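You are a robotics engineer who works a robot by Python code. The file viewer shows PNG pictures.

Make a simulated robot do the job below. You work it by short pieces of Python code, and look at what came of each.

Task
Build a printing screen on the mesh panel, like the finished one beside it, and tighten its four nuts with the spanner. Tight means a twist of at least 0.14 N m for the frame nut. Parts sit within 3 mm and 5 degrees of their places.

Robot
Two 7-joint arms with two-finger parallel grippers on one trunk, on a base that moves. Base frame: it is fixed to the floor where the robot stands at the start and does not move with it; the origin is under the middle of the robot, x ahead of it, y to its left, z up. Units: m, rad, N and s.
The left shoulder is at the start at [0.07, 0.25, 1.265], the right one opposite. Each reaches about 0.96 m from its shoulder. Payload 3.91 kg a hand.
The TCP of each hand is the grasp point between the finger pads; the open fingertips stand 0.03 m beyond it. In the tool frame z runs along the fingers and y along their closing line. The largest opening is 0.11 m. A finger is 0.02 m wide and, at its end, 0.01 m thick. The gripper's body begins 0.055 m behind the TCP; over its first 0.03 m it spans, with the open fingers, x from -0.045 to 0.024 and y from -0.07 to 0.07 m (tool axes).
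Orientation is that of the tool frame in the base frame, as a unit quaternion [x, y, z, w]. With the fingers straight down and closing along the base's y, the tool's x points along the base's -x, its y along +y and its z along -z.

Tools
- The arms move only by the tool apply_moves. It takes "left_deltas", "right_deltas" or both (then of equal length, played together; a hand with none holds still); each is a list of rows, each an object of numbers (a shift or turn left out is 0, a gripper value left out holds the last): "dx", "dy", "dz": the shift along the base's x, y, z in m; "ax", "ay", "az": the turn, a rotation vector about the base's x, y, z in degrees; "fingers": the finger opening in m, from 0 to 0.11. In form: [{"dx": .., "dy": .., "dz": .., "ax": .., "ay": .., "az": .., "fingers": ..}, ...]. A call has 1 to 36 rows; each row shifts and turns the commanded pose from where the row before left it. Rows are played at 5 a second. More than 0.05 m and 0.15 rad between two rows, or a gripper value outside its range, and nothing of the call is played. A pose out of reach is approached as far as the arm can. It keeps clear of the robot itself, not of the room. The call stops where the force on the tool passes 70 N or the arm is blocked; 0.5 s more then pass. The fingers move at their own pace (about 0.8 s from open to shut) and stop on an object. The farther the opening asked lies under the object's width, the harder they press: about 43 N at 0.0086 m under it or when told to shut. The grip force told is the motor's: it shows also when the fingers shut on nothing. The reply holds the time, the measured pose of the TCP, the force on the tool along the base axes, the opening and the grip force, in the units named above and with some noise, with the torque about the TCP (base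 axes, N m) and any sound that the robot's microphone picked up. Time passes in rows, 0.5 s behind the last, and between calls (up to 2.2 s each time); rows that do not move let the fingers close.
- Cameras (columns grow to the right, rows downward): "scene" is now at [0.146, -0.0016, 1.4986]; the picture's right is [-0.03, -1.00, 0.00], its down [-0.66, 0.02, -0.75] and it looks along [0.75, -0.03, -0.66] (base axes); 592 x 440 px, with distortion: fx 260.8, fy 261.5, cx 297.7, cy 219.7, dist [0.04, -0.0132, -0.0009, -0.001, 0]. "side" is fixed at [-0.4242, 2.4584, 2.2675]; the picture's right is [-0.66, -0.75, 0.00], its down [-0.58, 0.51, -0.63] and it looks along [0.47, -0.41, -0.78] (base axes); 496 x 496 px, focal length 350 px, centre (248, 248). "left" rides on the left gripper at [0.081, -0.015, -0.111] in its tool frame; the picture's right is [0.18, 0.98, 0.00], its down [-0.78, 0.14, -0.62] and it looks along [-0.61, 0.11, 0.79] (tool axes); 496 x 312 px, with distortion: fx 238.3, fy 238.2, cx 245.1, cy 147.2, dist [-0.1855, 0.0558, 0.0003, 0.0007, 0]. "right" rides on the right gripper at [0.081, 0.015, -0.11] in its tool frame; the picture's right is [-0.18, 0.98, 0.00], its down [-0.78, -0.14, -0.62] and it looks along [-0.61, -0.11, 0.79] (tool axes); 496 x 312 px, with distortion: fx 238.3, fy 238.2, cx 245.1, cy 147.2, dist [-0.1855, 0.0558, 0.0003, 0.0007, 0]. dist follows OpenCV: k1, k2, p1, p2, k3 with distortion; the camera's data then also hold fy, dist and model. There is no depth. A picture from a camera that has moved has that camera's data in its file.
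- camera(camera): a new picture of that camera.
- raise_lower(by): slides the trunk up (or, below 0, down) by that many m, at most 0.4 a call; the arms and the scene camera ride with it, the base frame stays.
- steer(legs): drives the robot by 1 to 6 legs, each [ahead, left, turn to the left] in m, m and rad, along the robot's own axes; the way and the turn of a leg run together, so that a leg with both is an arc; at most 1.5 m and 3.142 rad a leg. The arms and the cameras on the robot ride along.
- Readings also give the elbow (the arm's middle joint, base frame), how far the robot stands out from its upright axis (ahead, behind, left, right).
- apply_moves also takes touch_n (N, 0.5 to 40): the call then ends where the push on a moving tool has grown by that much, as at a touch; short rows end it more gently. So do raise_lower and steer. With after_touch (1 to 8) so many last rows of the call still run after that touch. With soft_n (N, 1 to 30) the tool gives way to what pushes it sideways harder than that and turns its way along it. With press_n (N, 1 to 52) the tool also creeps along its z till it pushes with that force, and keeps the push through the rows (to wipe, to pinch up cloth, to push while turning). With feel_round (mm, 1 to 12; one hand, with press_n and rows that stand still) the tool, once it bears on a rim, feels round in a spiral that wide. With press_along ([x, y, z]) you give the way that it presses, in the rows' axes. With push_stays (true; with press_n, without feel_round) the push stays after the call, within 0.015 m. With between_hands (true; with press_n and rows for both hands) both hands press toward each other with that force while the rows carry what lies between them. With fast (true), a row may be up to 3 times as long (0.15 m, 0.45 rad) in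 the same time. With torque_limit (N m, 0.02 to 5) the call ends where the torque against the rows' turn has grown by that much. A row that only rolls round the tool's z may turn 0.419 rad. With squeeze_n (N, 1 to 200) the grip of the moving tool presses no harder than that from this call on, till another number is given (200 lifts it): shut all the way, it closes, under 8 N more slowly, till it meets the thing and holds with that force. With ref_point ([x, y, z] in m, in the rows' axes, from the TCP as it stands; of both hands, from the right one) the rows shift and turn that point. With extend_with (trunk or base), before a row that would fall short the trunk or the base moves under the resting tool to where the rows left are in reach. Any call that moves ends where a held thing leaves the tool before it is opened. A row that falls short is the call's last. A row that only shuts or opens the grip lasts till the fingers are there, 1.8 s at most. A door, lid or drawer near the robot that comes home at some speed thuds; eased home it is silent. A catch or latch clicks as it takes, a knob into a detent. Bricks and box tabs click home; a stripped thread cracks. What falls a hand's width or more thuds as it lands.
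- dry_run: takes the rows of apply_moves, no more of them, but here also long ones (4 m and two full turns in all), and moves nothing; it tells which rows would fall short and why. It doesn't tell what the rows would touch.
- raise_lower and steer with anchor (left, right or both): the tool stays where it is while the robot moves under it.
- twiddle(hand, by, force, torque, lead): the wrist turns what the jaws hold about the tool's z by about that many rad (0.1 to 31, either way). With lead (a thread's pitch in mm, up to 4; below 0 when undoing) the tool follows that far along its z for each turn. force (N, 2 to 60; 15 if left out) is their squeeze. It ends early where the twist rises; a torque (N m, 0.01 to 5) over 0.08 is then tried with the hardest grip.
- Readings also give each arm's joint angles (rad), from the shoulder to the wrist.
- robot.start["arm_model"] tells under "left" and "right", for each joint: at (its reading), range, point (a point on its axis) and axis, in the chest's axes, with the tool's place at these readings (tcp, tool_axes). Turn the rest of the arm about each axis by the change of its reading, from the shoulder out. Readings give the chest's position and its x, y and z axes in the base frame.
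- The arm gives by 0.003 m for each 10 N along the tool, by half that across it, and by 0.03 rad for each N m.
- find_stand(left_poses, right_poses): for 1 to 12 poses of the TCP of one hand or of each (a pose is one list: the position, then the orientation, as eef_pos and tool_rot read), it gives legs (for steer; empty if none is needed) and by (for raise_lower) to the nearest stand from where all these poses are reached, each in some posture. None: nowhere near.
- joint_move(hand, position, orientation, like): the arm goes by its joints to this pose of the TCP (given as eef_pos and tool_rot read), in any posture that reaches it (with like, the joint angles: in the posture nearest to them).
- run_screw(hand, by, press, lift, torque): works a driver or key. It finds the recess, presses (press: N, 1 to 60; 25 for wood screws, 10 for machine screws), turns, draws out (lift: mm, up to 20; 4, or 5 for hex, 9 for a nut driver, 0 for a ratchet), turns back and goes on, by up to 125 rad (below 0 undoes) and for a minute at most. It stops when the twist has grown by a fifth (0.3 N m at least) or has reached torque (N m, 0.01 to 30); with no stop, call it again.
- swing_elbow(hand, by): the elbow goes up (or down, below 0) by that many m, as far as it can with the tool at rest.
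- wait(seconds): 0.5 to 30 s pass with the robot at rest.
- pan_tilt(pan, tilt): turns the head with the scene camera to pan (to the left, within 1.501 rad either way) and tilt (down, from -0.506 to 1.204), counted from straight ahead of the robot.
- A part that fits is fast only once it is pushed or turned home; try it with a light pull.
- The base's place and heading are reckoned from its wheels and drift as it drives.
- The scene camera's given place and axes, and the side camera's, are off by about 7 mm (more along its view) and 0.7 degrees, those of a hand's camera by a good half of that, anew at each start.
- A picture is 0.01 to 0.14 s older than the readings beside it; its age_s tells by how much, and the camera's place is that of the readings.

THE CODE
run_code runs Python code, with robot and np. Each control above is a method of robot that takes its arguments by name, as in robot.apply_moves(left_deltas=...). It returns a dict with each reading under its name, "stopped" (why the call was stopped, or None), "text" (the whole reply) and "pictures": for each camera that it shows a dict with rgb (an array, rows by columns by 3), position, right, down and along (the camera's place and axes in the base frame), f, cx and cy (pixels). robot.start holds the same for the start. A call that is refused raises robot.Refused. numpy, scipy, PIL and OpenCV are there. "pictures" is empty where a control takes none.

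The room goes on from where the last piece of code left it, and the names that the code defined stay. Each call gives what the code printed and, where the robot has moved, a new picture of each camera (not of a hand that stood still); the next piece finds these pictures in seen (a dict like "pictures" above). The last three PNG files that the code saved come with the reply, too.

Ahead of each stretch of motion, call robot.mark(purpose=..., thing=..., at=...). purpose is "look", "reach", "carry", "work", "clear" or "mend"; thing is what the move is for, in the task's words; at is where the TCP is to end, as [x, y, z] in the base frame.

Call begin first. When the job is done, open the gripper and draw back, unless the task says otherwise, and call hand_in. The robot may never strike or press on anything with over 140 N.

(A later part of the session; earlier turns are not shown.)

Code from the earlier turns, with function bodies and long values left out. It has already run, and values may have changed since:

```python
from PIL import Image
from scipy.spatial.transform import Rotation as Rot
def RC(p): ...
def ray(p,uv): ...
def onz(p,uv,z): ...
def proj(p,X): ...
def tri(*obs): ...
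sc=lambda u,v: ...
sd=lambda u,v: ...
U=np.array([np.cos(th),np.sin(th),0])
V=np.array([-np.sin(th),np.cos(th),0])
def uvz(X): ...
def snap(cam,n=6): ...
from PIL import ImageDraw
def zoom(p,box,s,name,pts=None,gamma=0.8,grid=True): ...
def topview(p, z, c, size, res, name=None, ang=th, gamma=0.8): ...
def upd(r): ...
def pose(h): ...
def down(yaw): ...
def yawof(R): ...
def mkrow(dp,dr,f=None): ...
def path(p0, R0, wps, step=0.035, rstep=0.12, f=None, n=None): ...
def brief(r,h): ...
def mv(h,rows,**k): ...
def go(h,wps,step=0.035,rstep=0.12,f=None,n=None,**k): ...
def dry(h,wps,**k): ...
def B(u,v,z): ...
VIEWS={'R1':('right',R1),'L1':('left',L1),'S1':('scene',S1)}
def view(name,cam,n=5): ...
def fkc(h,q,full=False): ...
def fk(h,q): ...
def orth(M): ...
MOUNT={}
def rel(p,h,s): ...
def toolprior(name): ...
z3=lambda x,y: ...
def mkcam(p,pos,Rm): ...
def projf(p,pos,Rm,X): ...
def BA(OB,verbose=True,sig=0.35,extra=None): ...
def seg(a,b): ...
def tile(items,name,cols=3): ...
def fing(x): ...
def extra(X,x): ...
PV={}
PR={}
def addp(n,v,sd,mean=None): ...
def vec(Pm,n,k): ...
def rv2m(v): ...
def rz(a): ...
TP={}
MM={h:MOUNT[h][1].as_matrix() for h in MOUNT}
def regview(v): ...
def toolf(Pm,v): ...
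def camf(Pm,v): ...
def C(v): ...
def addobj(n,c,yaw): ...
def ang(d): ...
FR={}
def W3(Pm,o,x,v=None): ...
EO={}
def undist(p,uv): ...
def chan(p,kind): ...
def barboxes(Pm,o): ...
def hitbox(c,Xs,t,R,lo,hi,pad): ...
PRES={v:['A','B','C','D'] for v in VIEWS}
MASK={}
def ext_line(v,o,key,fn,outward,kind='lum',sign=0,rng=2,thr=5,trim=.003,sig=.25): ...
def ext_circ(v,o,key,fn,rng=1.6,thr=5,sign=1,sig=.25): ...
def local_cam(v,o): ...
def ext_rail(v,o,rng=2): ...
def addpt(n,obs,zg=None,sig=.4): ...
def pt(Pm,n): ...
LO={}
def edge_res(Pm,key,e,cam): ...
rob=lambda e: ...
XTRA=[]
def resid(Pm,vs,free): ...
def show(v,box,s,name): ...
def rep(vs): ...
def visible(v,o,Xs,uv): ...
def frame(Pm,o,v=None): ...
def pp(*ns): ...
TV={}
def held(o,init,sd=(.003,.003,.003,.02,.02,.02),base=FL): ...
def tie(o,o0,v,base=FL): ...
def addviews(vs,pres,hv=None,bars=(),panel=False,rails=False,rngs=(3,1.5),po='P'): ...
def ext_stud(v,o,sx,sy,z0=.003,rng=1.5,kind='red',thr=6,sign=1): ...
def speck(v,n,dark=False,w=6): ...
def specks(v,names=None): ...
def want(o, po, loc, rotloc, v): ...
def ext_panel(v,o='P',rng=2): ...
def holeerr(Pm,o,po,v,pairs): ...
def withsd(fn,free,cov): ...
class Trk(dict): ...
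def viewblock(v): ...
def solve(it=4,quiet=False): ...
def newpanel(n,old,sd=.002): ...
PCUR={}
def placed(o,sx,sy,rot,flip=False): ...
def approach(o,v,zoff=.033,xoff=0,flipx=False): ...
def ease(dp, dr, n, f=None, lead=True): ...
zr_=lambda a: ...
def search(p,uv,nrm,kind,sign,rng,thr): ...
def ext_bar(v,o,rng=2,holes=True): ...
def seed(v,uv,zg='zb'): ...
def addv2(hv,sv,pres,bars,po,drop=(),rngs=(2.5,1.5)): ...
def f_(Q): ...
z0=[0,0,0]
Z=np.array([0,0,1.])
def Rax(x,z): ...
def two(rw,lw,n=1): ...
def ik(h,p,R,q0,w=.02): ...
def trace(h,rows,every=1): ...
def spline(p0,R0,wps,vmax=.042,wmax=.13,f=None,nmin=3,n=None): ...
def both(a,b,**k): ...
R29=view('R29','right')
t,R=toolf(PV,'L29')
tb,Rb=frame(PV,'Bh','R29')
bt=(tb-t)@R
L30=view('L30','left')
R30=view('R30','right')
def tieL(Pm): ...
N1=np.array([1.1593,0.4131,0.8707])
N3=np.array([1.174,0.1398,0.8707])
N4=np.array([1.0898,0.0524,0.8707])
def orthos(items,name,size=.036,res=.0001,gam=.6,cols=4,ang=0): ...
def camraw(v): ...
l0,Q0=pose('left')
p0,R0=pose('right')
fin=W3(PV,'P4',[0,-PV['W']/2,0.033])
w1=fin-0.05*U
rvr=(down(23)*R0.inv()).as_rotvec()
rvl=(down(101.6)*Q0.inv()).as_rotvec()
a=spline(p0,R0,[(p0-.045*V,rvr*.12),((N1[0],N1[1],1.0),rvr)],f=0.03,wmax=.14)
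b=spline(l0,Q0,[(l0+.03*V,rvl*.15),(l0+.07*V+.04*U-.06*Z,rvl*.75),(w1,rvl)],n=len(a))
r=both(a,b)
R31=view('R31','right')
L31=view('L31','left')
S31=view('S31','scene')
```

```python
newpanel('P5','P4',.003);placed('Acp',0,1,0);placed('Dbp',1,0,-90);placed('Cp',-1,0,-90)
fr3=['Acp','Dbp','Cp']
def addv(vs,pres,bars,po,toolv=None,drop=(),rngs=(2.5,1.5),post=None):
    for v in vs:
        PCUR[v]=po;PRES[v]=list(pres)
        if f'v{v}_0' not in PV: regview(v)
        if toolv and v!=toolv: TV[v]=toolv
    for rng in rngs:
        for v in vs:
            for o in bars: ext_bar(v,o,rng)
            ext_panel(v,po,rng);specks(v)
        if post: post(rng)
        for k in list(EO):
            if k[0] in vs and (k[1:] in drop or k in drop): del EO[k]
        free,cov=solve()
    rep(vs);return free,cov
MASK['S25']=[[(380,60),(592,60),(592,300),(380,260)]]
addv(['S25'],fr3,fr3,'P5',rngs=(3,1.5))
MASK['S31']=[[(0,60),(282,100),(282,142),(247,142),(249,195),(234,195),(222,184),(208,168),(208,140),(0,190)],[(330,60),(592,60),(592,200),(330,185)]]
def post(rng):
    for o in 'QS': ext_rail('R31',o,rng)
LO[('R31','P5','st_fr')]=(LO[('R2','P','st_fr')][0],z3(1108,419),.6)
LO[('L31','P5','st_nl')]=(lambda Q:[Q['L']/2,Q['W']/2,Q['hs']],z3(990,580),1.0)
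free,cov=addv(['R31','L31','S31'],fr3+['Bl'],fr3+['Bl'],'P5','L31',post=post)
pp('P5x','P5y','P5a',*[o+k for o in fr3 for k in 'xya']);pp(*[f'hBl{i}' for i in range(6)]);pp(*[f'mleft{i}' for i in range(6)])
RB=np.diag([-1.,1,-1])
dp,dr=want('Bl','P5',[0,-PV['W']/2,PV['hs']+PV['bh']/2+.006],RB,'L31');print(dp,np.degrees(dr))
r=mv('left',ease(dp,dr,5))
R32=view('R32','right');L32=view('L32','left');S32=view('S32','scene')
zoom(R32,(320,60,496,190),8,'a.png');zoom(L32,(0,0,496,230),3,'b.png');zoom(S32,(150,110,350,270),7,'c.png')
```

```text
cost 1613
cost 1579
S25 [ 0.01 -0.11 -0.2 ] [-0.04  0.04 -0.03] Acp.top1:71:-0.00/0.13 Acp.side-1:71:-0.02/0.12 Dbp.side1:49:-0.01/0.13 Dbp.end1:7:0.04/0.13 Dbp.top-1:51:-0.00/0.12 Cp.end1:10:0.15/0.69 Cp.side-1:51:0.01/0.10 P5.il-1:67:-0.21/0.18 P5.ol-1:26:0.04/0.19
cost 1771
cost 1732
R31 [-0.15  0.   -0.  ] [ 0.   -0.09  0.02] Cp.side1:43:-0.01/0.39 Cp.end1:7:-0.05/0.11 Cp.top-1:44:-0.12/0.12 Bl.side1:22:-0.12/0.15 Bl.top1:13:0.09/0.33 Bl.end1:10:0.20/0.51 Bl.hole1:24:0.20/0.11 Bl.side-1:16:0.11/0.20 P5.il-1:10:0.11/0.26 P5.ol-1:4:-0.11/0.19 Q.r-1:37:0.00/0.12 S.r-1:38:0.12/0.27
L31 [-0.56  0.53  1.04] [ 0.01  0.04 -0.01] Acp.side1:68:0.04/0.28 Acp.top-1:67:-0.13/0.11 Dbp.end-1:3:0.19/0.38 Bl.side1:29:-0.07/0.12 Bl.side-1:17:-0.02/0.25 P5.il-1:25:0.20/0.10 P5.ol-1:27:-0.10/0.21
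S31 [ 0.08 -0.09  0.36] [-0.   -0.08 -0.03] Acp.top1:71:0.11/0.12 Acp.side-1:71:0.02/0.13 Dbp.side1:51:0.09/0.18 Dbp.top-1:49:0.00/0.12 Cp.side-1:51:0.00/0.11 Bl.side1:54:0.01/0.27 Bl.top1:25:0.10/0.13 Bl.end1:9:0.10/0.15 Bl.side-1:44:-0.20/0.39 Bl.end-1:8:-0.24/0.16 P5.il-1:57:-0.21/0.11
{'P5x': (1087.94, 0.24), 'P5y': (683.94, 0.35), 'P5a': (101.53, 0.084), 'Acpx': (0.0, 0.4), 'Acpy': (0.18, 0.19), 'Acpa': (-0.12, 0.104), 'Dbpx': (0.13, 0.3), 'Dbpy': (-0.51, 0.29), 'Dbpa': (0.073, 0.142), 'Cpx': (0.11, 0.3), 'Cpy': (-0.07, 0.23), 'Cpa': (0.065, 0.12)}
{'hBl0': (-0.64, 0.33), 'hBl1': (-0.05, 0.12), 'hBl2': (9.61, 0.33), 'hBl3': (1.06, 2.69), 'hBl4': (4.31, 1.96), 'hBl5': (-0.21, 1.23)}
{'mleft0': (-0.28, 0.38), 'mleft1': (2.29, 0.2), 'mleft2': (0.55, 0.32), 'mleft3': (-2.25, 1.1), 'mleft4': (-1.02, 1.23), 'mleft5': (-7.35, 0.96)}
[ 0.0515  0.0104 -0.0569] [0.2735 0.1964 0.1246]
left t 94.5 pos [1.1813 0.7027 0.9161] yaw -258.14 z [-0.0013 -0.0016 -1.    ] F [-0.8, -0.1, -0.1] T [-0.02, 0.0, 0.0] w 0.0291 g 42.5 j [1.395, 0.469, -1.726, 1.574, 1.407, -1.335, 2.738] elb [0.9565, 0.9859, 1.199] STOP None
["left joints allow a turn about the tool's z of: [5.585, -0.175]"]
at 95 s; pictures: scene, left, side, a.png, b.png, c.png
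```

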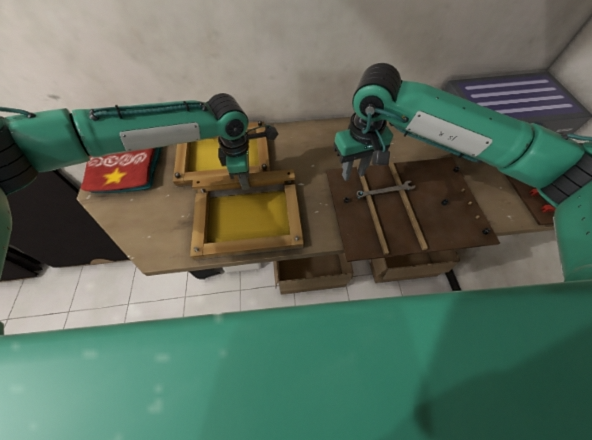

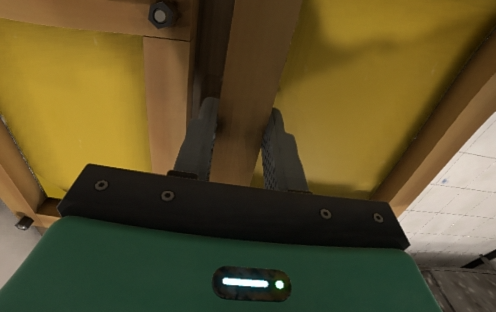

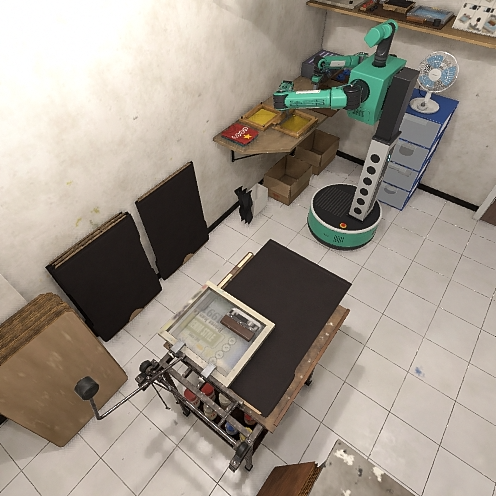

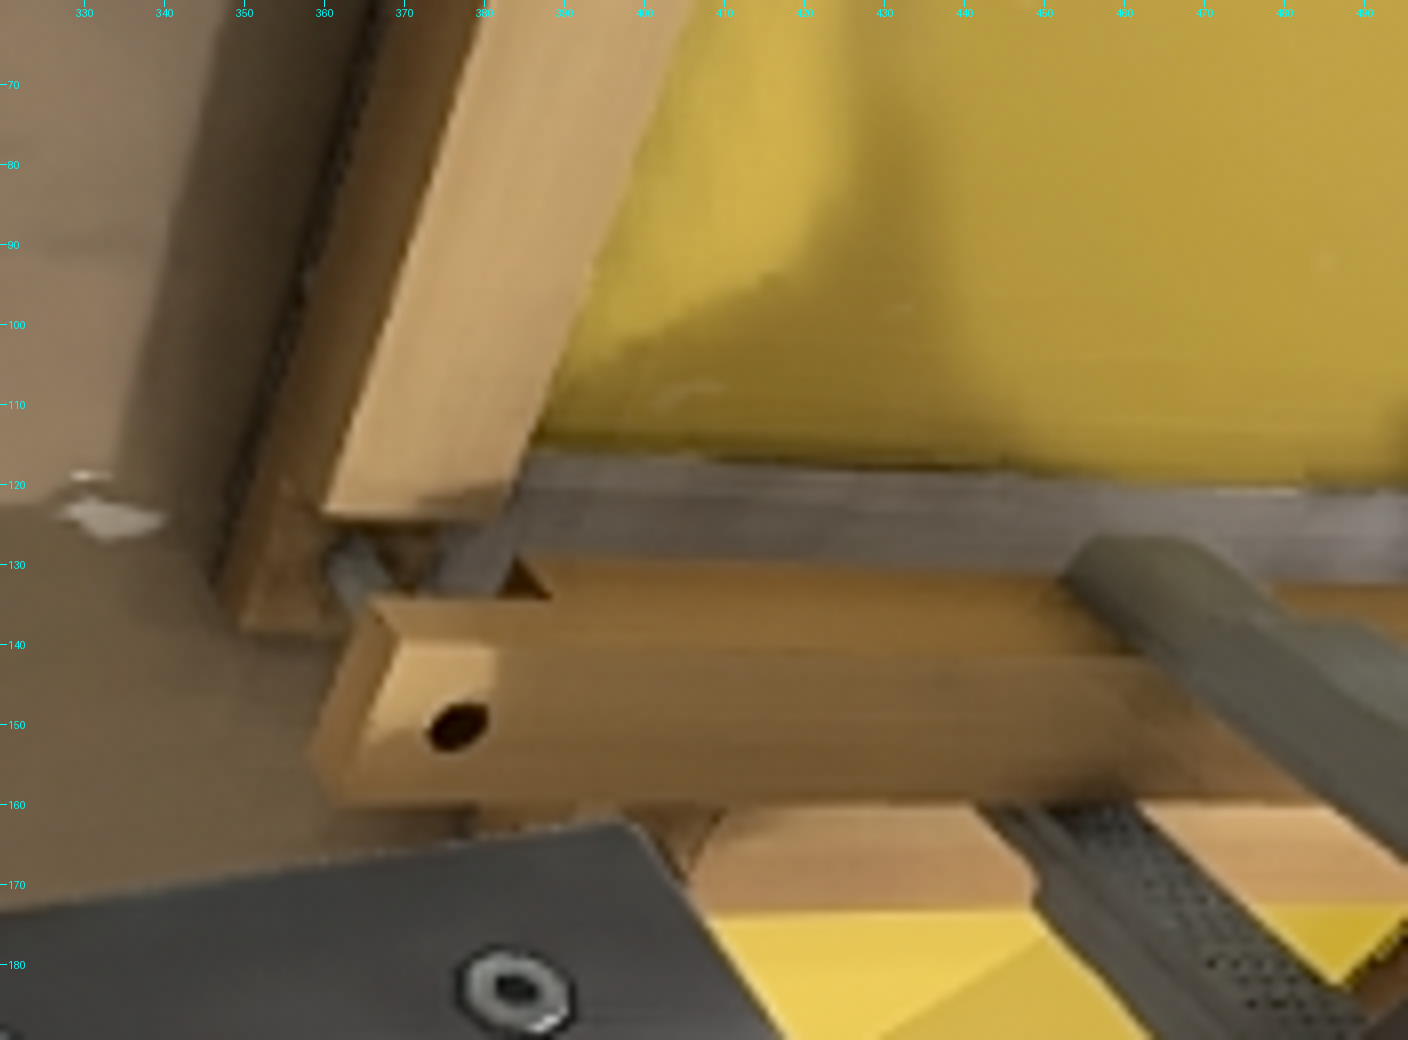

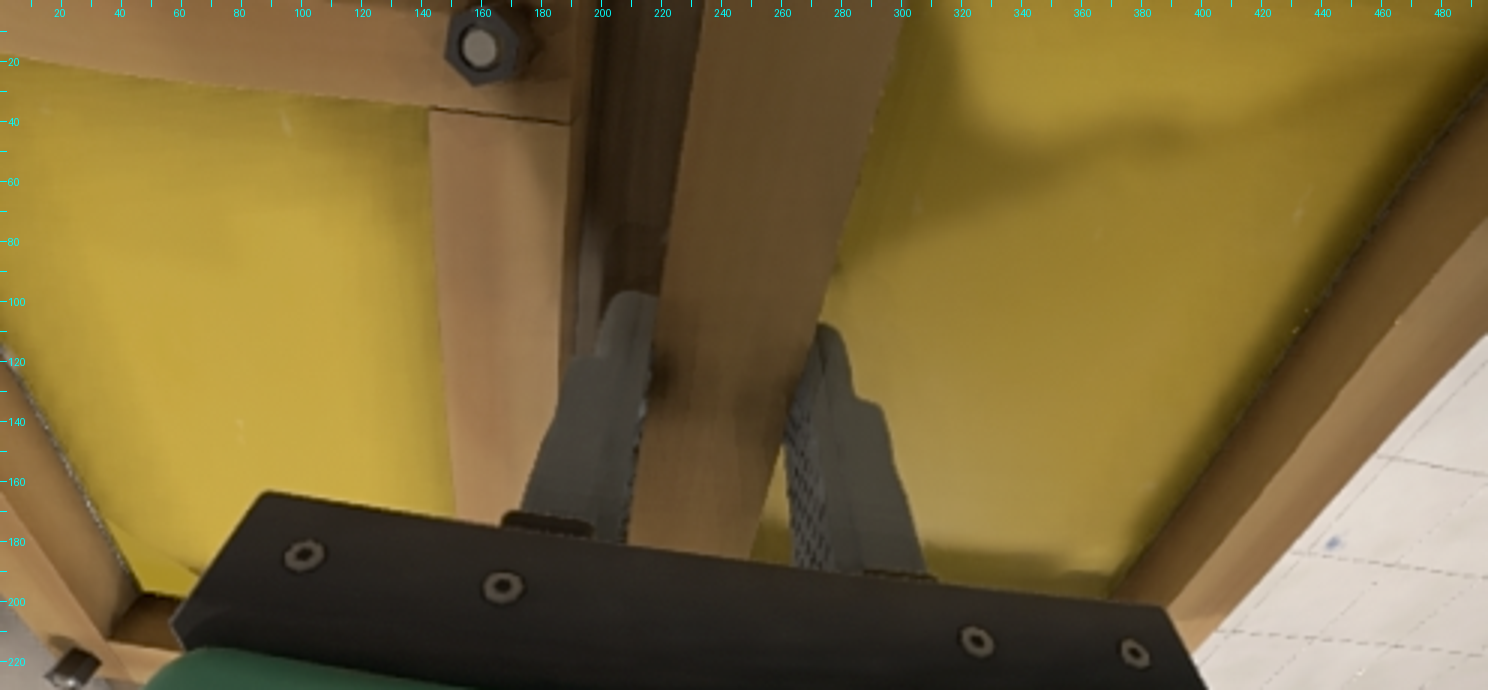

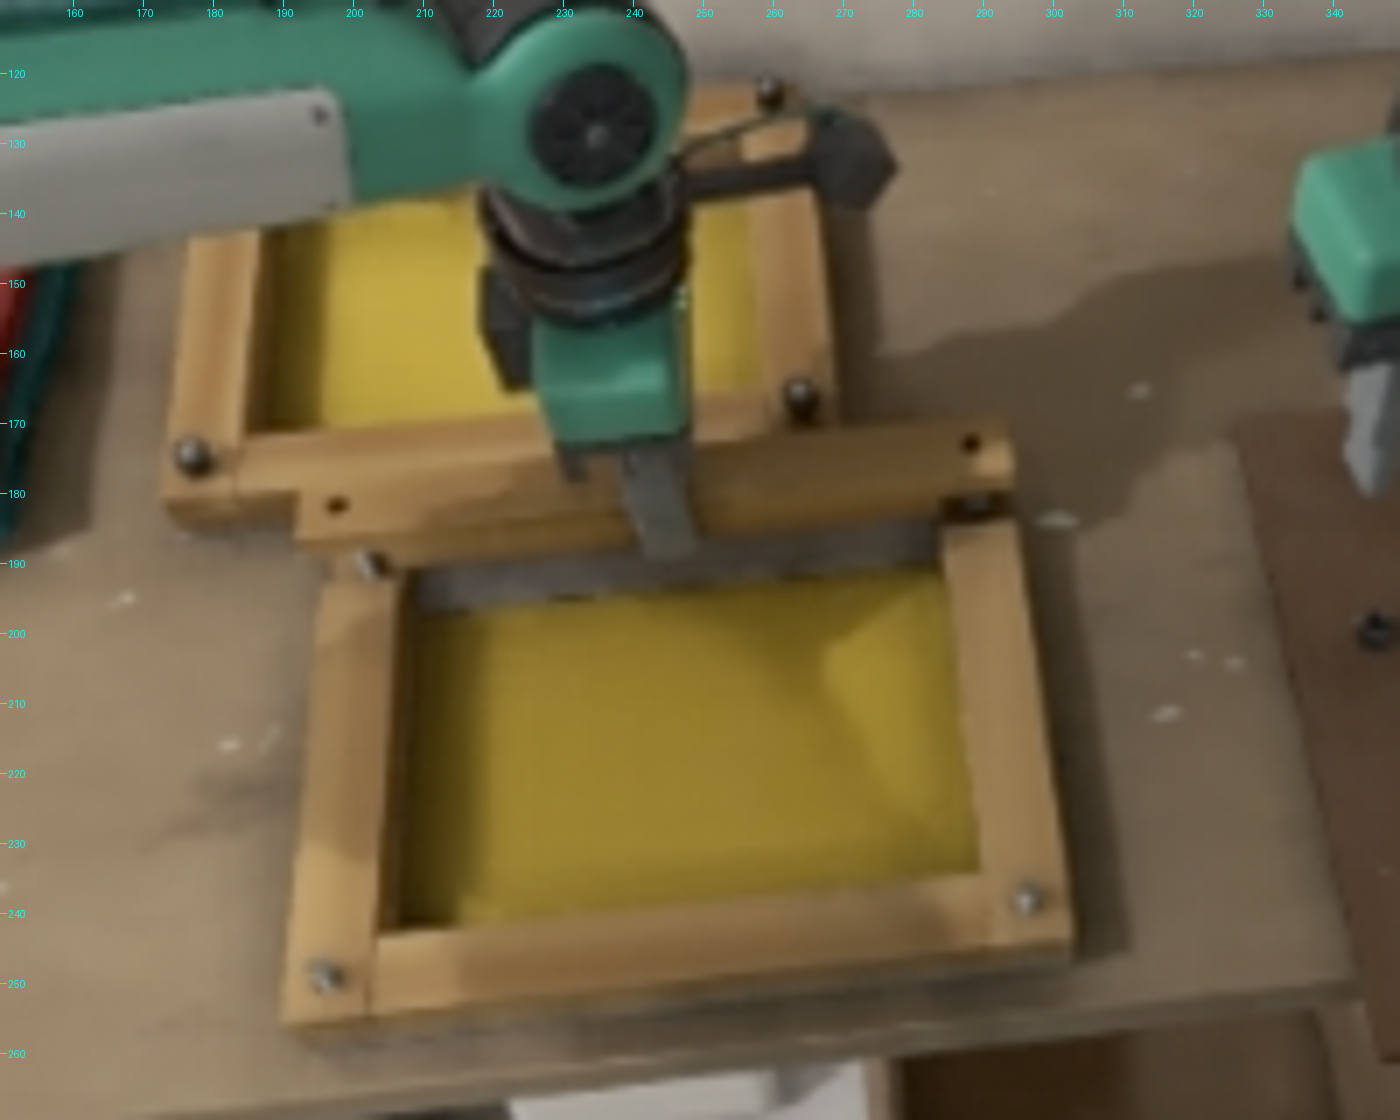

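```python
def regview(v):
    h=VIEWS[v][0]
    if h!='scene':
        t,R=toolprior(v);TP[v]=(t,R.as_matrix())
    for i in range(6): addp(f'v{v}_{i}',0,([.0007]*3+[.0015]*3 if h=='scene' else [.0006]*3+[.0013]*3)[i])
for v in VIEWS:
    if v[0]=='S' and f'v{v}_0' in PV:
        for i in range(6): PR[f'v{v}_{i}']=(0,([.0007]*3+[.0015]*3)[i])
MASK['S32']=[[(0,60),(282,100),(282,142),(251,142),(252,192),(238,192),(226,181),(214,168),(214,142),(0,190)],[(330,60),(592,60),(592,200),(330,185)]]
MASK['R32']=[[(448,123),(496,123),(496,200),(438,190),(438,158),(460,142)]]
def post(rng):
    for o in 'QS': ext_rail('R32',o,rng)
free,cov=addv(['R32','L32','S32'],fr3+['Bl'],fr3+['Bl'],'P5','L32',post=post)
pp('P5x','P5y','P5a',*[o+k for o in fr3 for k in 'xya']);pp(*[f'hBl{i}' for i in range(6)])
def holeerrB(Q,v,po='P5'):
    tp_,Rp=frame(Q,po);return np.array([(W3(Q,'Bl',[s*Q['L']/2,0,Q['bh']/2],v)-tp_)@Rp-[-s*Q['L']/2,-Q['W']/2,Q['hs']] for s in (1,-1)])
y,s=withsd(lambda Q:holeerrB(Q,'L32'),free,cov);print(y*1e3,s*1e3)
dp,dr=want('Bl','P5',[0,-PV['W']/2,PV['hs']+PV['bh']/2+.002],RB,'L32');print(dp*1e3,np.degrees(dr))
show('R32',(320,60,496,190),8,'a.png');show('S32',(170,160,330,270),8,'b.png')
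```

```text
cost 1788
cost 1759
R32 [ 0.03 -0.68 -0.4 ] [-0.02 -0.02  0.01] Cp.side1:45:0.00/0.21 Cp.end1:6:-0.08/0.23 Cp.top-1:44:-0.11/0.09 Bl.side1:34:0.11/0.18 Bl.top1:12:0.28/0.14 Bl.end1:8:0.07/0.07 Bl.hole1:24:0.02/0.07 Bl.side-1:8:-0.06/0.08 P5.il-1:58:-0.01/0.40 Q.r-1:37:-0.10/0.13 S.r-1:39:0.12/0.36
L32 [0.03 0.3  0.13] [ 0.03 -0.02 -0.01] Acp.side1:42:0.01/0.07 Acp.top-1:45:-0.24/0.16 Bl.side1:22:-0.00/0.43 Bl.side-1:17:-0.10/0.13
S32 [ 0.36  0.06 -0.76] [-0.05  0.03 -0.05] Acp.top1:71:-0.01/0.14 Acp.side-1:66:-0.01/0.16 Dbp.side1:51:-0.01/0.16 Dbp.top-1:51:-0.01/0.13 Cp.side-1:51:0.09/0.09 Bl.side1:48:-0.29/0.15 Bl.top1:18:0.10/0.11 Bl.end1:8:-0.11/0.08 Bl.side-1:39:0.10/0.18 Bl.end-1:9:0.09/0.09 P5.il-1:66:-0.21/0.18
{'P5x': (1087.78, 0.21), 'P5y': (683.93, 0.34), 'P5a': (101.573, 0.075), 'Acpx': (0.0, 0.4), 'Acpy': (0.2, 0.18), 'Acpa': (-0.154, 0.096), 'Dbpx': (0.17, 0.3), 'Dbpy': (-0.54, 0.28), 'Dbpa': (0.078, 0.133), 'Cpx': (0.07, 0.29), 'Cpy': (-0.08, 0.2), 'Cpa': (0.038, 0.103)}
{'hBl0': (-0.7, 0.3), 'hBl1': (-0.09, 0.12), 'hBl2': (9.4, 0.31), 'hBl3': (1.89, 2.6), 'hBl4': (3.54, 1.61), 'hBl5': (0.15, 1.04)}
[[ 0.4186 -1.2702  7.6249]
 [ 0.4138 -0.4014  6.3469]] [[0.3699 0.2666 0.4782]
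 [0.3697 0.3501 0.5507]]
[-0.6654 -0.6716 -4.9891] [ 0.2591  0.1952 -0.1997]
at 95 s; pictures: a.png, b.png
```

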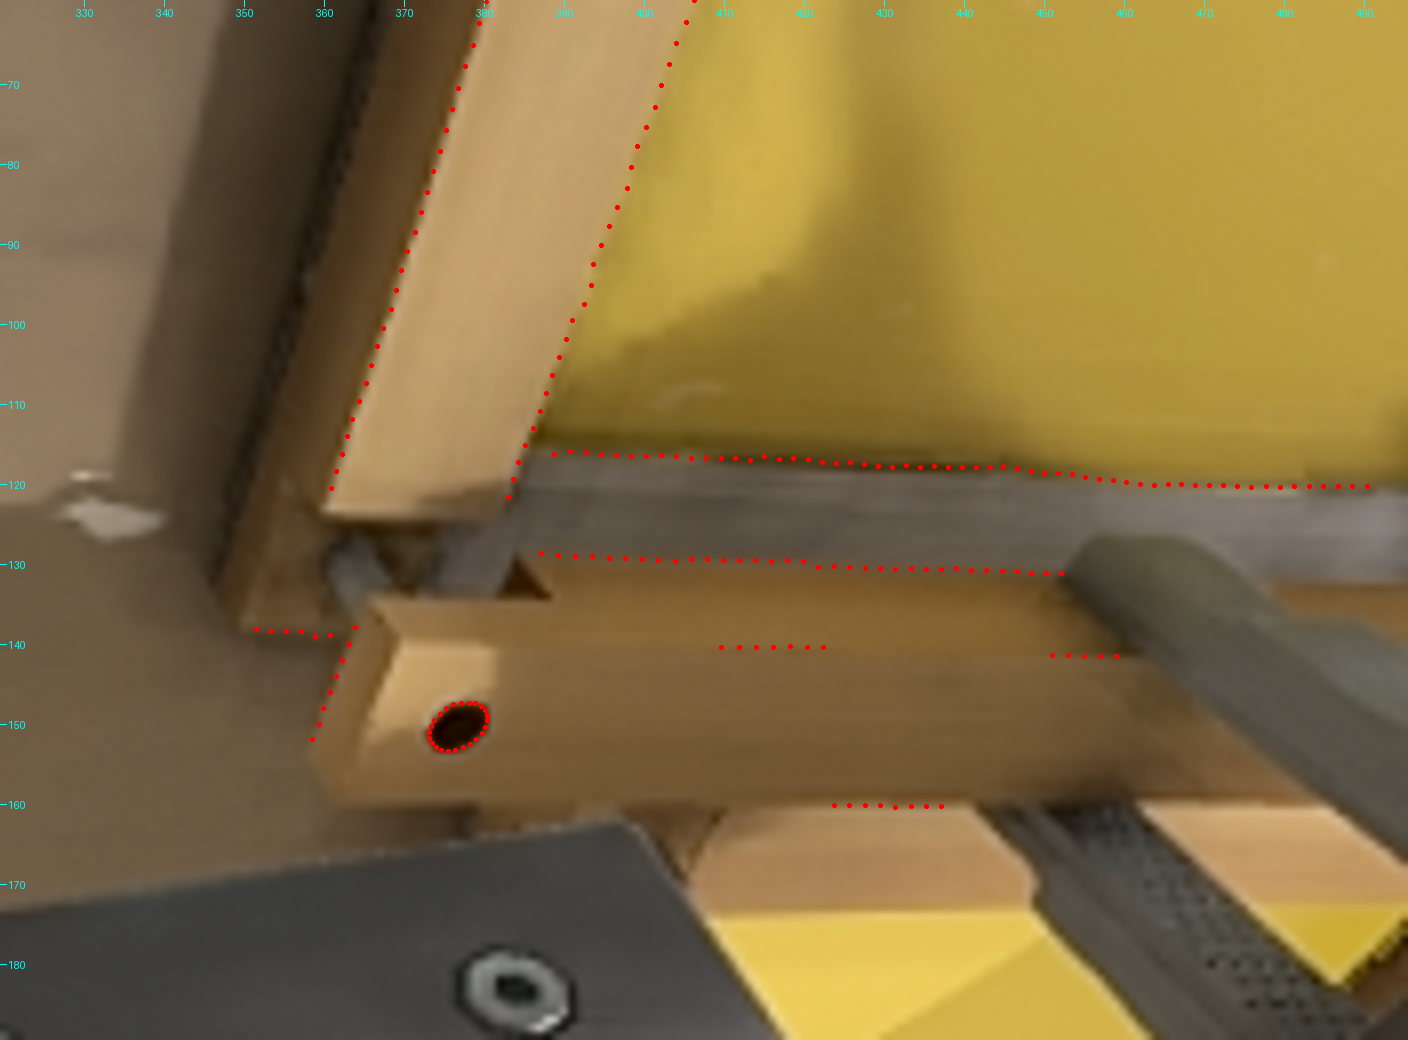

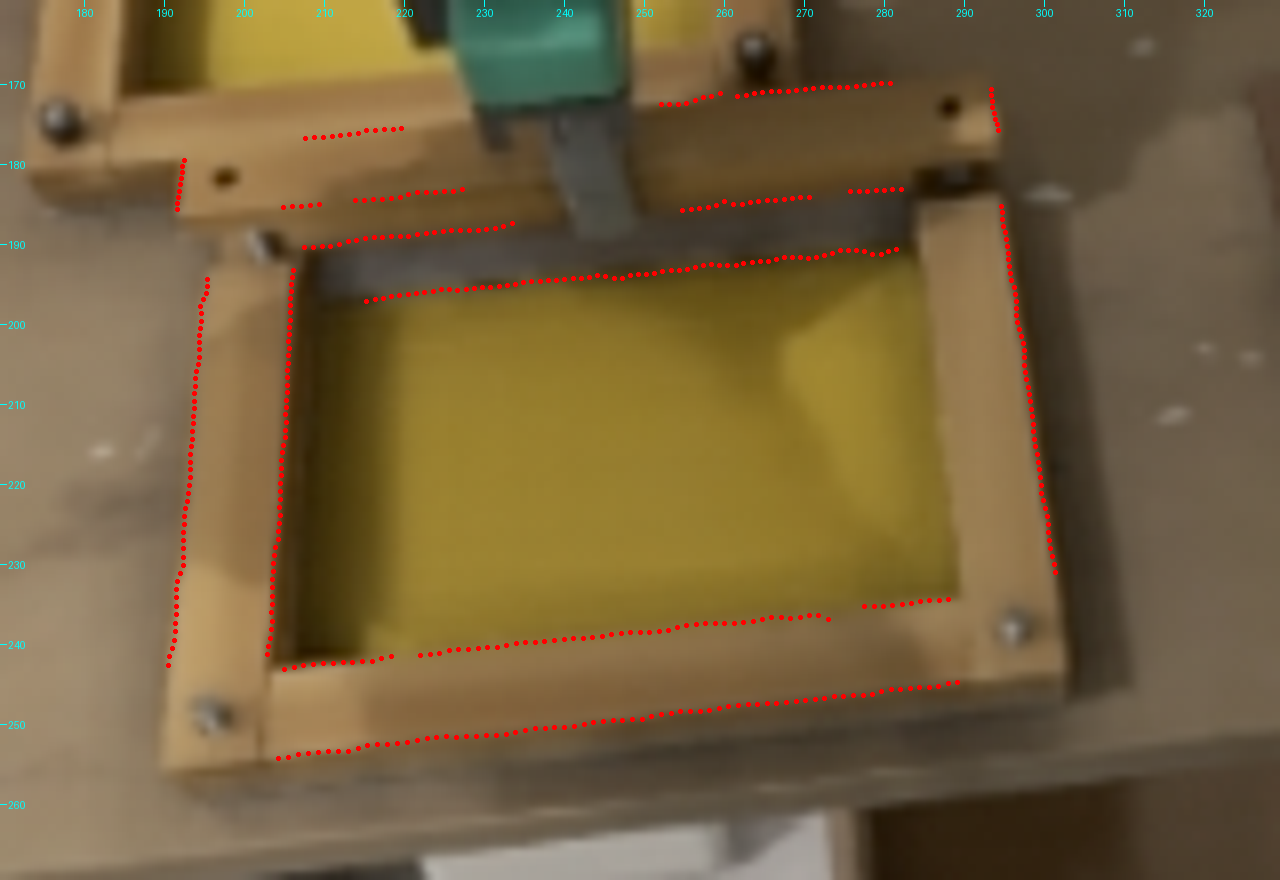

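```python
dp,dr=want('Bl','P5',[0,-PV['W']/2-.0001,PV['hs']+PV['bh']/2+.002],RB,'L32')
r=mv('left',[mkrow(dp/2,np.degrees(dr)/2)]*2)
R33=view('R33','right');L33=view('L33','left');S33=view('S33','scene')
MASK['S33']=MASK['S32'];MASK['R33']=[[(444,121),(496,121),(496,200),(434,190),(434,156),(456,140)]]
def post(rng):
    for o in 'QS': ext_rail('R33',o,rng)
free,cov=addv(['R33','L33','S33'],fr3+['Bl'],fr3+['Bl'],'P5','L33',post=post)
y,s=withsd(lambda Q:holeerrB(Q,'L33'),free,cov);print(y*1e3,s*1e3)
dp,dr=want('Bl','P5',[0,-PV['W']/2-.0001,PV['hs']+PV['bh']/2+.002],RB,'L33');print(dp*1e3,np.degrees(dr))
```

```text
left t 95.3 pos [1.1822 0.7012 0.9122] yaw -258.23 z [-0.0021  0.0069 -1.    ] F [0.0, 0.2, 0.3] T [0.04, -0.03, 0.01] w 0.0291 g 43.1 j [1.391, 0.463, -1.731, 1.567, 1.4, -1.337, 2.74] elb [0.9566, 0.9835, 1.198] STOP None
["left joints allow a turn about the tool's z of: [5.585, -0.175]"]
cost 1901
cost 1886
R33 [ 0.13 -0.53 -0.44] [0.01 0.   0.01] Cp.side1:45:-0.01/0.19 Cp.end1:4:0.01/0.09 Cp.top-1:44:-0.13/0.09 Bl.side1:33:0.09/0.25 Bl.top1:18:0.31/0.27 Bl.end1:10:0.08/0.09 Bl.hole1:24:-0.03/0.08 Bl.side-1:10:-1.20/0.80 P5.il-1:53:0.01/0.33 Q.r-1:37:-0.02/0.13 S.r-1:39:0.11/0.36
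L33 [-0.39  0.62  0.1 ] [ 0.02 -0.01 -0.04] Acp.side1:42:0.01/0.09 Acp.top-1:43:-0.24/0.16 Bl.side1:23:-0.09/0.43 Bl.side-1:17:-0.10/0.10
S33 [ 0.35  0.02 -0.71] [-0.04  0.03 -0.06] Acp.top1:71:-0.01/0.15 Acp.side-1:64:-0.01/0.14 Dbp.side1:51:-0.01/0.15 Dbp.top-1:51:-0.01/0.21 Cp.side-1:51:0.10/0.09 Bl.side1:54:-0.21/0.26 Bl.top1:16:0.19/0.08 Bl.end1:9:-0.13/0.08 Bl.side-1:39:-0.01/0.49 Bl.end-1:10:0.09/0.09 P5.il-1:61:-0.10/0.18
[[-0.0769 -1.3865  2.2508]
 [-0.0805 -0.9923  3.5212]] [[0.3634 0.2582 0.476 ]
 [0.3631 0.3423 0.5482]]
[-1.0432 -0.0235 -0.8807] [-0.3206  0.112  -0.09  ]
at 95 s; pictures: scene, left, side
```

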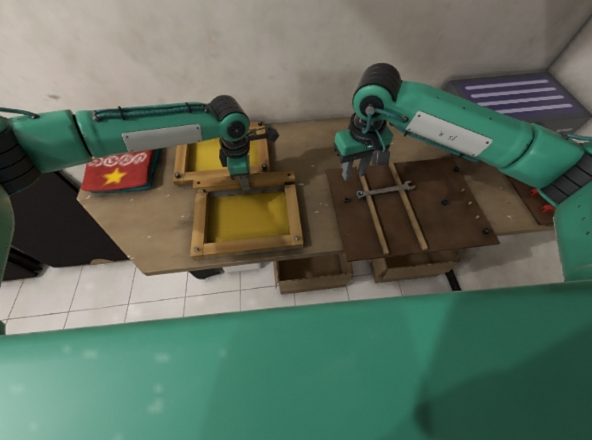

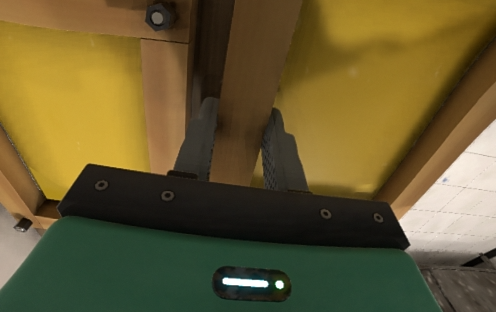

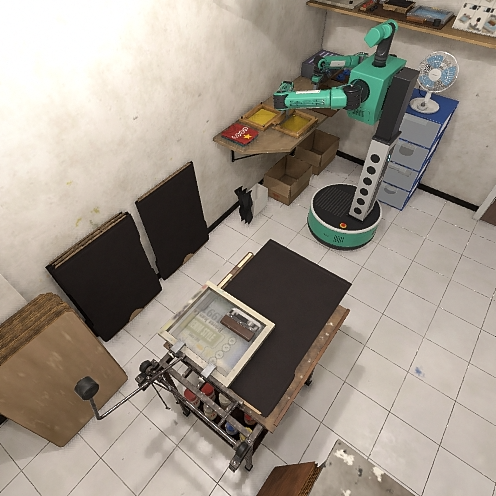

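```python
rows=[mkrow([-.00115,-.0001,-.0005],[0,0,-.06]),mkrow([0,0,-.0005],z0)]+[mkrow([0,0,-.0012],z0) for i in range(8)]
r=mv('left',rows,touch_n=3)
def obsB(n):
    for c,k in (('right','R'),('left','L'),('scene','S')): view(k+str(n),c)
    MASK[f'S{n}']=[[(0,60),(282,100),(282,146),(253,146),(254,197),(238,197),(226,186),(214,172),(214,145),(0,190)],[(330,60),(592,60),(592,200),(330,185)]];MASK[f'R{n}']=[[(430,115),(496,115),(496,200),(420,190),(420,150),(440,135)]]
    def post(rng):
        for o in 'QS': ext_rail(f'R{n}',o,rng)
    free,cov=addv([f'R{n}',f'L{n}',f'S{n}'],fr3+['Bl'],fr3+['Bl'],'P5',f'L{n}',post=post)
    y,s=withsd(lambda Q:holeerrB(Q,f'L{n}'),free,cov);print(y*1e3,s*1e3)
    zoom(VIEWS[f'R{n}'][1],(320,60,496,190),8,'a.png')
obsB(34)
```

```text
left t 96.9 pos [1.1788 0.7042 0.9104] yaw -258.55 z [ 0. -0. -1.] F [1.0, 0.7, 0.9] T [-0.03, -0.05, -0.02] w 0.0291 g 42.8 j [1.386, 0.473, -1.728, 1.58, 1.396, -1.333, 2.737] elb [0.9562, 0.984, 1.1941] STOP stopped in row 6 (left hand): the force on the tool changed by as much as was asked; the commanded pose now lies on the row's line, as far along as the tool got
["left joints allow a turn about the tool's z of: [5.585, -0.175]", "stopped in row 6 (left hand): the force on the tool changed by as much as was asked; the commanded pose now lies on the row's line, as far along as the tool got"]
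cost 2015
cost 1994
R34 [ 0.19 -0.46 -0.41] [ 0.01 -0.03  0.02] Cp.side1:45:0.00/0.20 Cp.end1:5:0.10/0.14 Cp.top-1:44:-0.12/0.09 Bl.side1:25:-0.01/0.24 Bl.end1:10:0.09/0.09 Bl.hole1:24:-0.09/0.08 Bl.side-1:11:0.10/0.15 P5.il-1:24:0.12/0.27 Q.r-1:37:-0.00/0.10 S.r-1:39:0.12/0.39
L34 [-0.12 -0.14  0.3 ] [ 0.03  0.03 -0.05] Acp.side1:41:0.01/0.07 Acp.top-1:44:-0.24/0.14 Bl.side1:19:0.00/0.39 Bl.side-1:17:-0.21/0.49
S34 [ 0.37  0.08 -0.79] [-0.05  0.03 -0.03] Acp.top1:71:-0.00/0.13 Acp.side-1:67:-0.01/0.14 Dbp.side1:51:-0.00/0.15 Dbp.top-1:51:-0.00/0.13 Cp.side-1:51:-0.00/0.09 Bl.side1:49:-0.19/0.42 Bl.top1:19:0.10/0.09 Bl.end1:8:-0.16/0.15 Bl.side-1:38:-0.44/0.57 Bl.end-1:10:-0.00/0.09 P5.il-1:45:-0.11/0.13
[[1.8879 1.8217 2.1733]
 [1.8857 0.7718 2.0122]] [[0.36   0.2441 0.4721]
 [0.3605 0.3471 0.5416]]
at 97 s; pictures: scene, side, a.png
```

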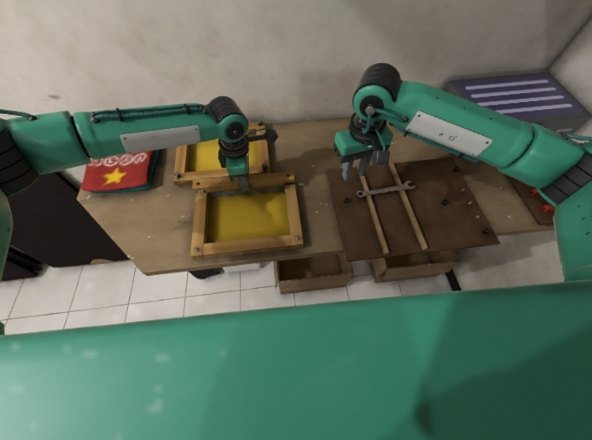

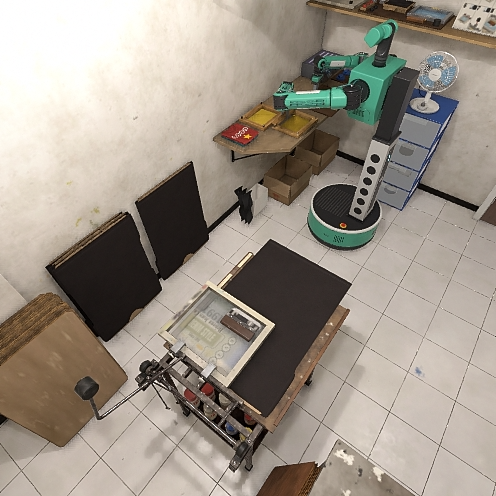

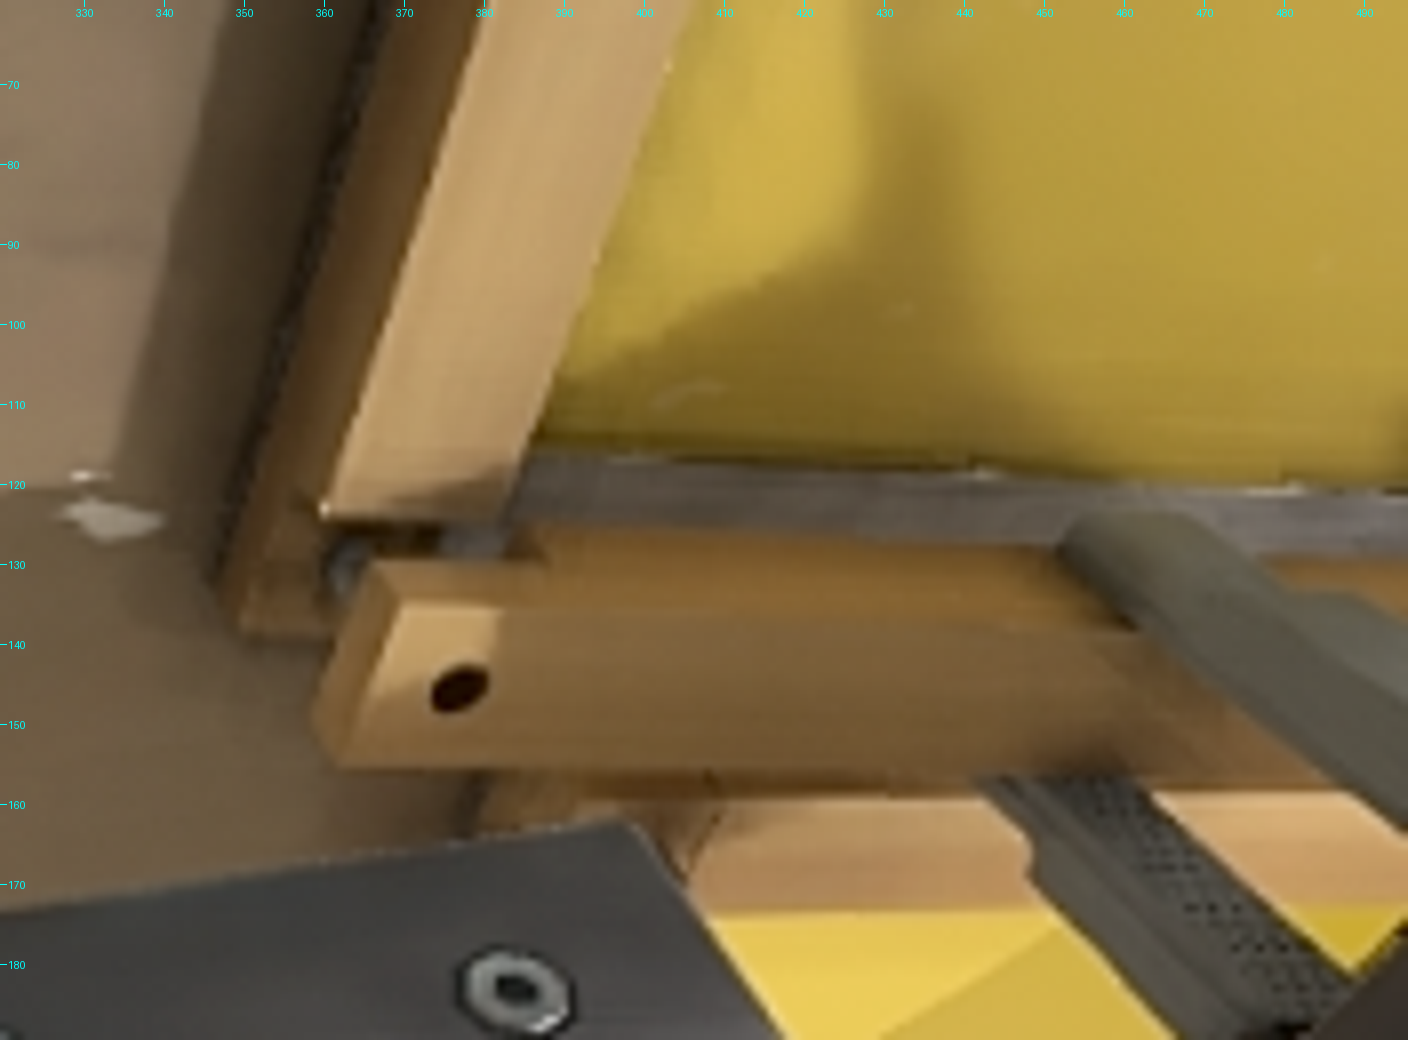

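```python
dp,dr=want('Bl','P5',[0,-PV['W']/2-.0001,PV['hs']+PV['bh']/2+.002],RB,'L34');print(dp*1e3,np.degrees(dr))
lat=np.r_[dp[:2],0]
rows=[mkrow(lat*.25,[0,0,.18]),mkrow(z0,z0),mkrow(z0,z0)]+[mkrow(lat*.125,z0) for i in range(6)]
r=mv('left',rows,press_n=2,push_stays=True)
obsB(35)
```

```text
[ 1.8157 -1.5676 -0.0929] [0.0024 0.1739 0.2408]
left t 99.0 pos [1.181  0.7015 0.9083] yaw -258.23 z [-0.0037  0.0081 -1.    ] F [0.5, -0.9, -0.1] T [0.0, 0.01, -0.07] w 0.0291 g 43.2 j [1.384, 0.464, -1.73, 1.571, 1.393, -1.335, 2.744] elb [0.9563, 0.9849, 1.1912] STOP None
["left joints allow a turn about the tool's z of: [5.76, -0.175]"]
cost 2095
cost 2089
R35 [ 0.28 -0.28 -0.52] [-0.   -0.05  0.05] Cp.side1:44:-0.00/0.20 Cp.end1:3:-0.11/0.05 Cp.top-1:44:-0.11/0.10 Bl.side1:26:0.12/0.30 Bl.end1:10:0.13/0.14 Bl.hole1:24:-0.14/0.13 Bl.side-1:13:-0.10/0.13 P5.il-1:20:0.11/0.17 Q.r-1:37:-0.01/0.14 S.r-1:39:0.10/0.39
L35 [-0.25  0.03  0.06] [-0.01 -0.02 -0.06] Acp.side1:41:-0.00/0.10 Acp.top-1:42:-0.13/0.14 Bl.side1:21:-0.10/0.27 Bl.side-1:17:0.00/0.21
S35 [ 0.58  0.13 -0.89] [-0.04  0.03 -0.05] Acp.top1:71:-0.00/0.13 Acp.side-1:68:-0.10/0.13 Dbp.side1:51:-0.10/0.19 Dbp.top-1:51:0.00/0.15 Cp.side-1:51:0.10/0.10 Bl.side1:49:-0.20/0.32 Bl.top1:18:0.19/0.14 Bl.end1:9:-0.20/0.09 Bl.side-1:39:-0.89/0.65 Bl.end-1:10:0.01/0.06 P5.il-1:41:-0.20/0.16
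[[-0.4822  0.1711 -0.7152]
 [-0.4863  0.1143  0.7163]] [[0.3576 0.2419 0.4716]
 [0.3575 0.3422 0.5355]]
at 99 s; pictures: scene, side, a.png
```

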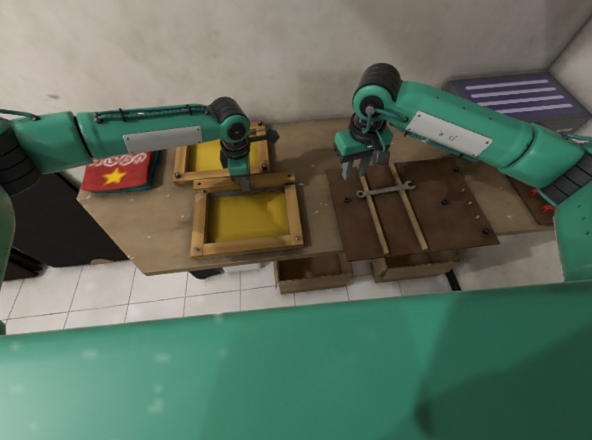

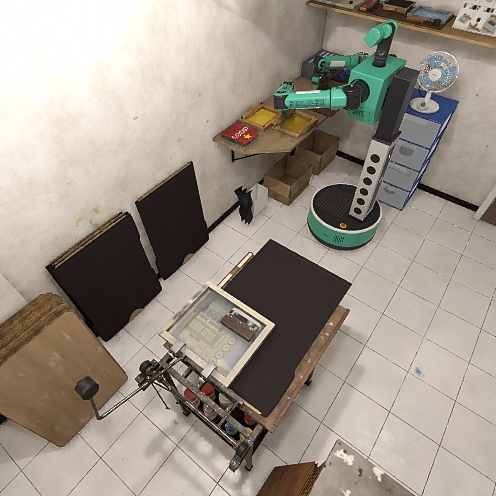

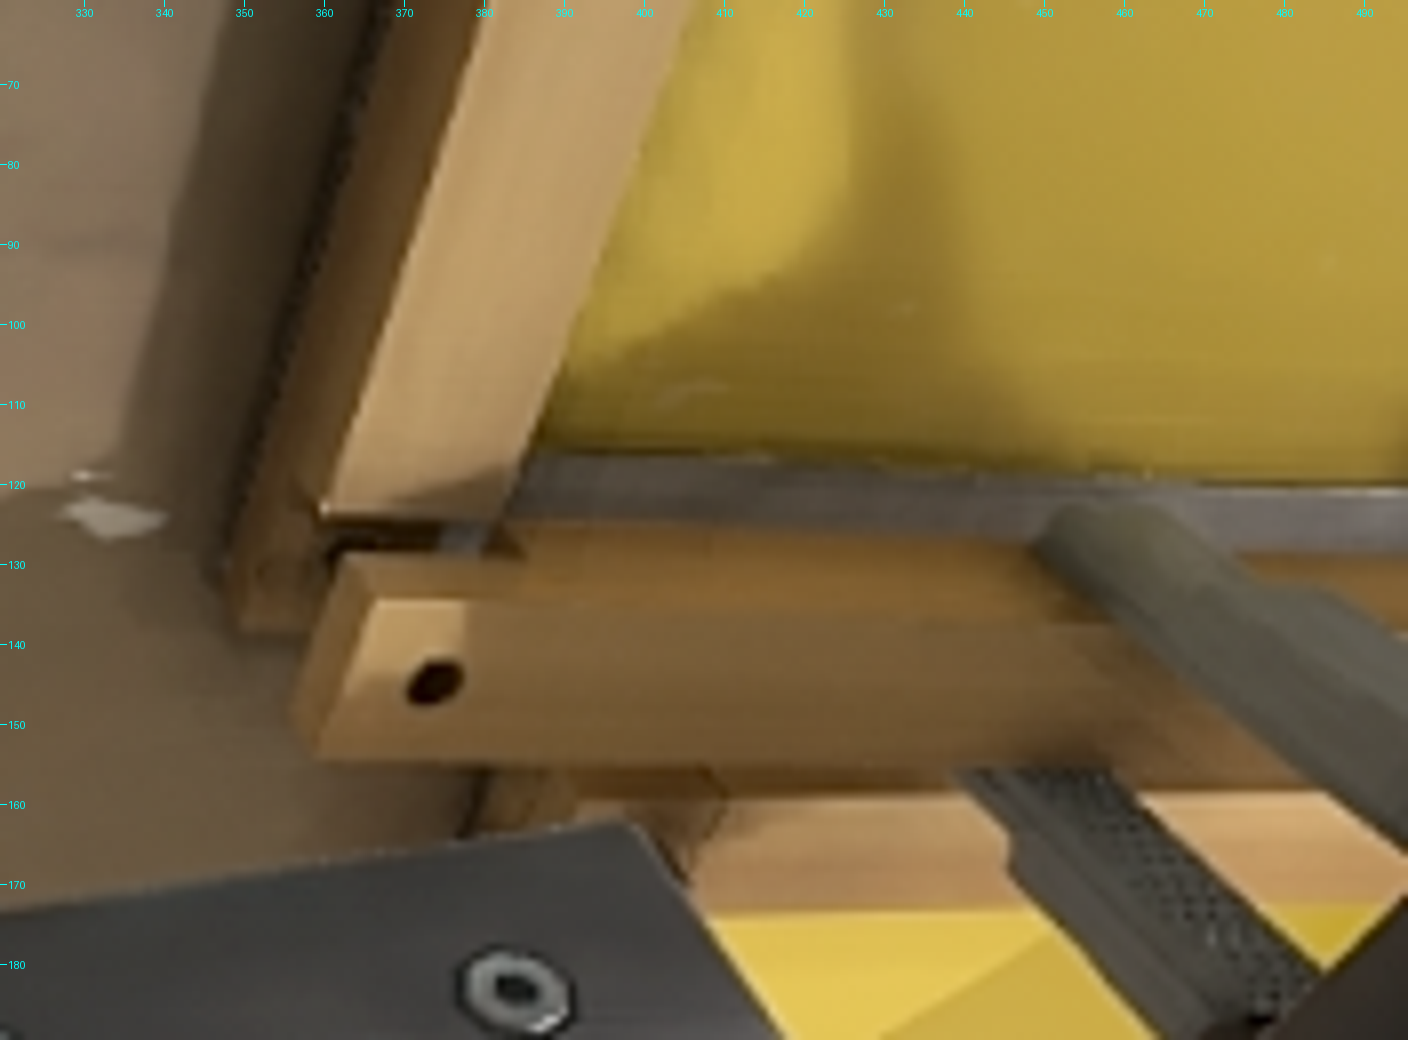

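```python
rows=[mkrow(0.0002*V,z0),mkrow(0.0001*U,z0)]+[mkrow(0.0001*U,z0) for i in range(6)]
r=mv('left',rows,press_n=3,push_stays=True)
obsB(36)
```

```text
left t 100.9 pos [1.1807 0.7017 0.8996] yaw -258.14 z [-0.0037  0.0082 -1.    ] F [0.3, -0.4, -0.3] T [-0.04, -0.02, -0.02] w 0.0291 g 42.5 j [1.37, 0.457, -1.731, 1.553, 1.384, -1.326, 2.737] elb [0.9555, 0.9796, 1.1884] STOP None
["left joints allow a turn about the tool's z of: [5.585, -0.349]"]
cost 2192
cost 2174
R36 [ 0.05 -0.46 -0.57] [-0.01  0.03 -0.04] Cp.side1:45:0.11/0.21 Cp.top-1:44:-0.12/0.09 Bl.side1:25:0.10/0.21 Bl.top1:6:0.37/0.15 Bl.end1:9:-0.03/0.16 Bl.hole1:24:0.31/0.11 Bl.side-1:20:-0.01/0.19 P5.il-1:13:0.22/0.34 Q.r-1:37:-0.01/0.14 S.r-1:38:-0.00/0.30
L36 [ 0.11  0.47 -0.39] [-0.02 -0.06 -0.02] Acp.side1:39:0.01/0.12 Acp.top-1:38:-0.25/0.15 Bl.side1:27:0.00/0.22 Bl.side-1:17:-0.00/0.13
S36 [ 0.42  0.06 -0.68] [-0.04  0.03 -0.04] Acp.top1:71:-0.01/0.14 Acp.side-1:65:-0.11/0.14 Dbp.side1:51:-0.11/0.16 Dbp.top-1:51:-0.01/0.14 Cp.side-1:51:0.10/0.10 Bl.side1:50:-0.20/0.24 Bl.top1:23:0.19/0.17 Bl.end1:8:-0.11/0.12 Bl.side-1:38:-0.09/0.14 Bl.end-1:9:0.10/0.11 P5.il-1:27:-0.21/0.10
[[-0.3776 -0.9436 -9.6056]
 [-0.3809 -0.72   -8.3418]] [[0.3569 0.2407 0.4736]
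 [0.3567 0.332  0.5262]]
at 101 s; pictures: scene, left, side, a.png
```

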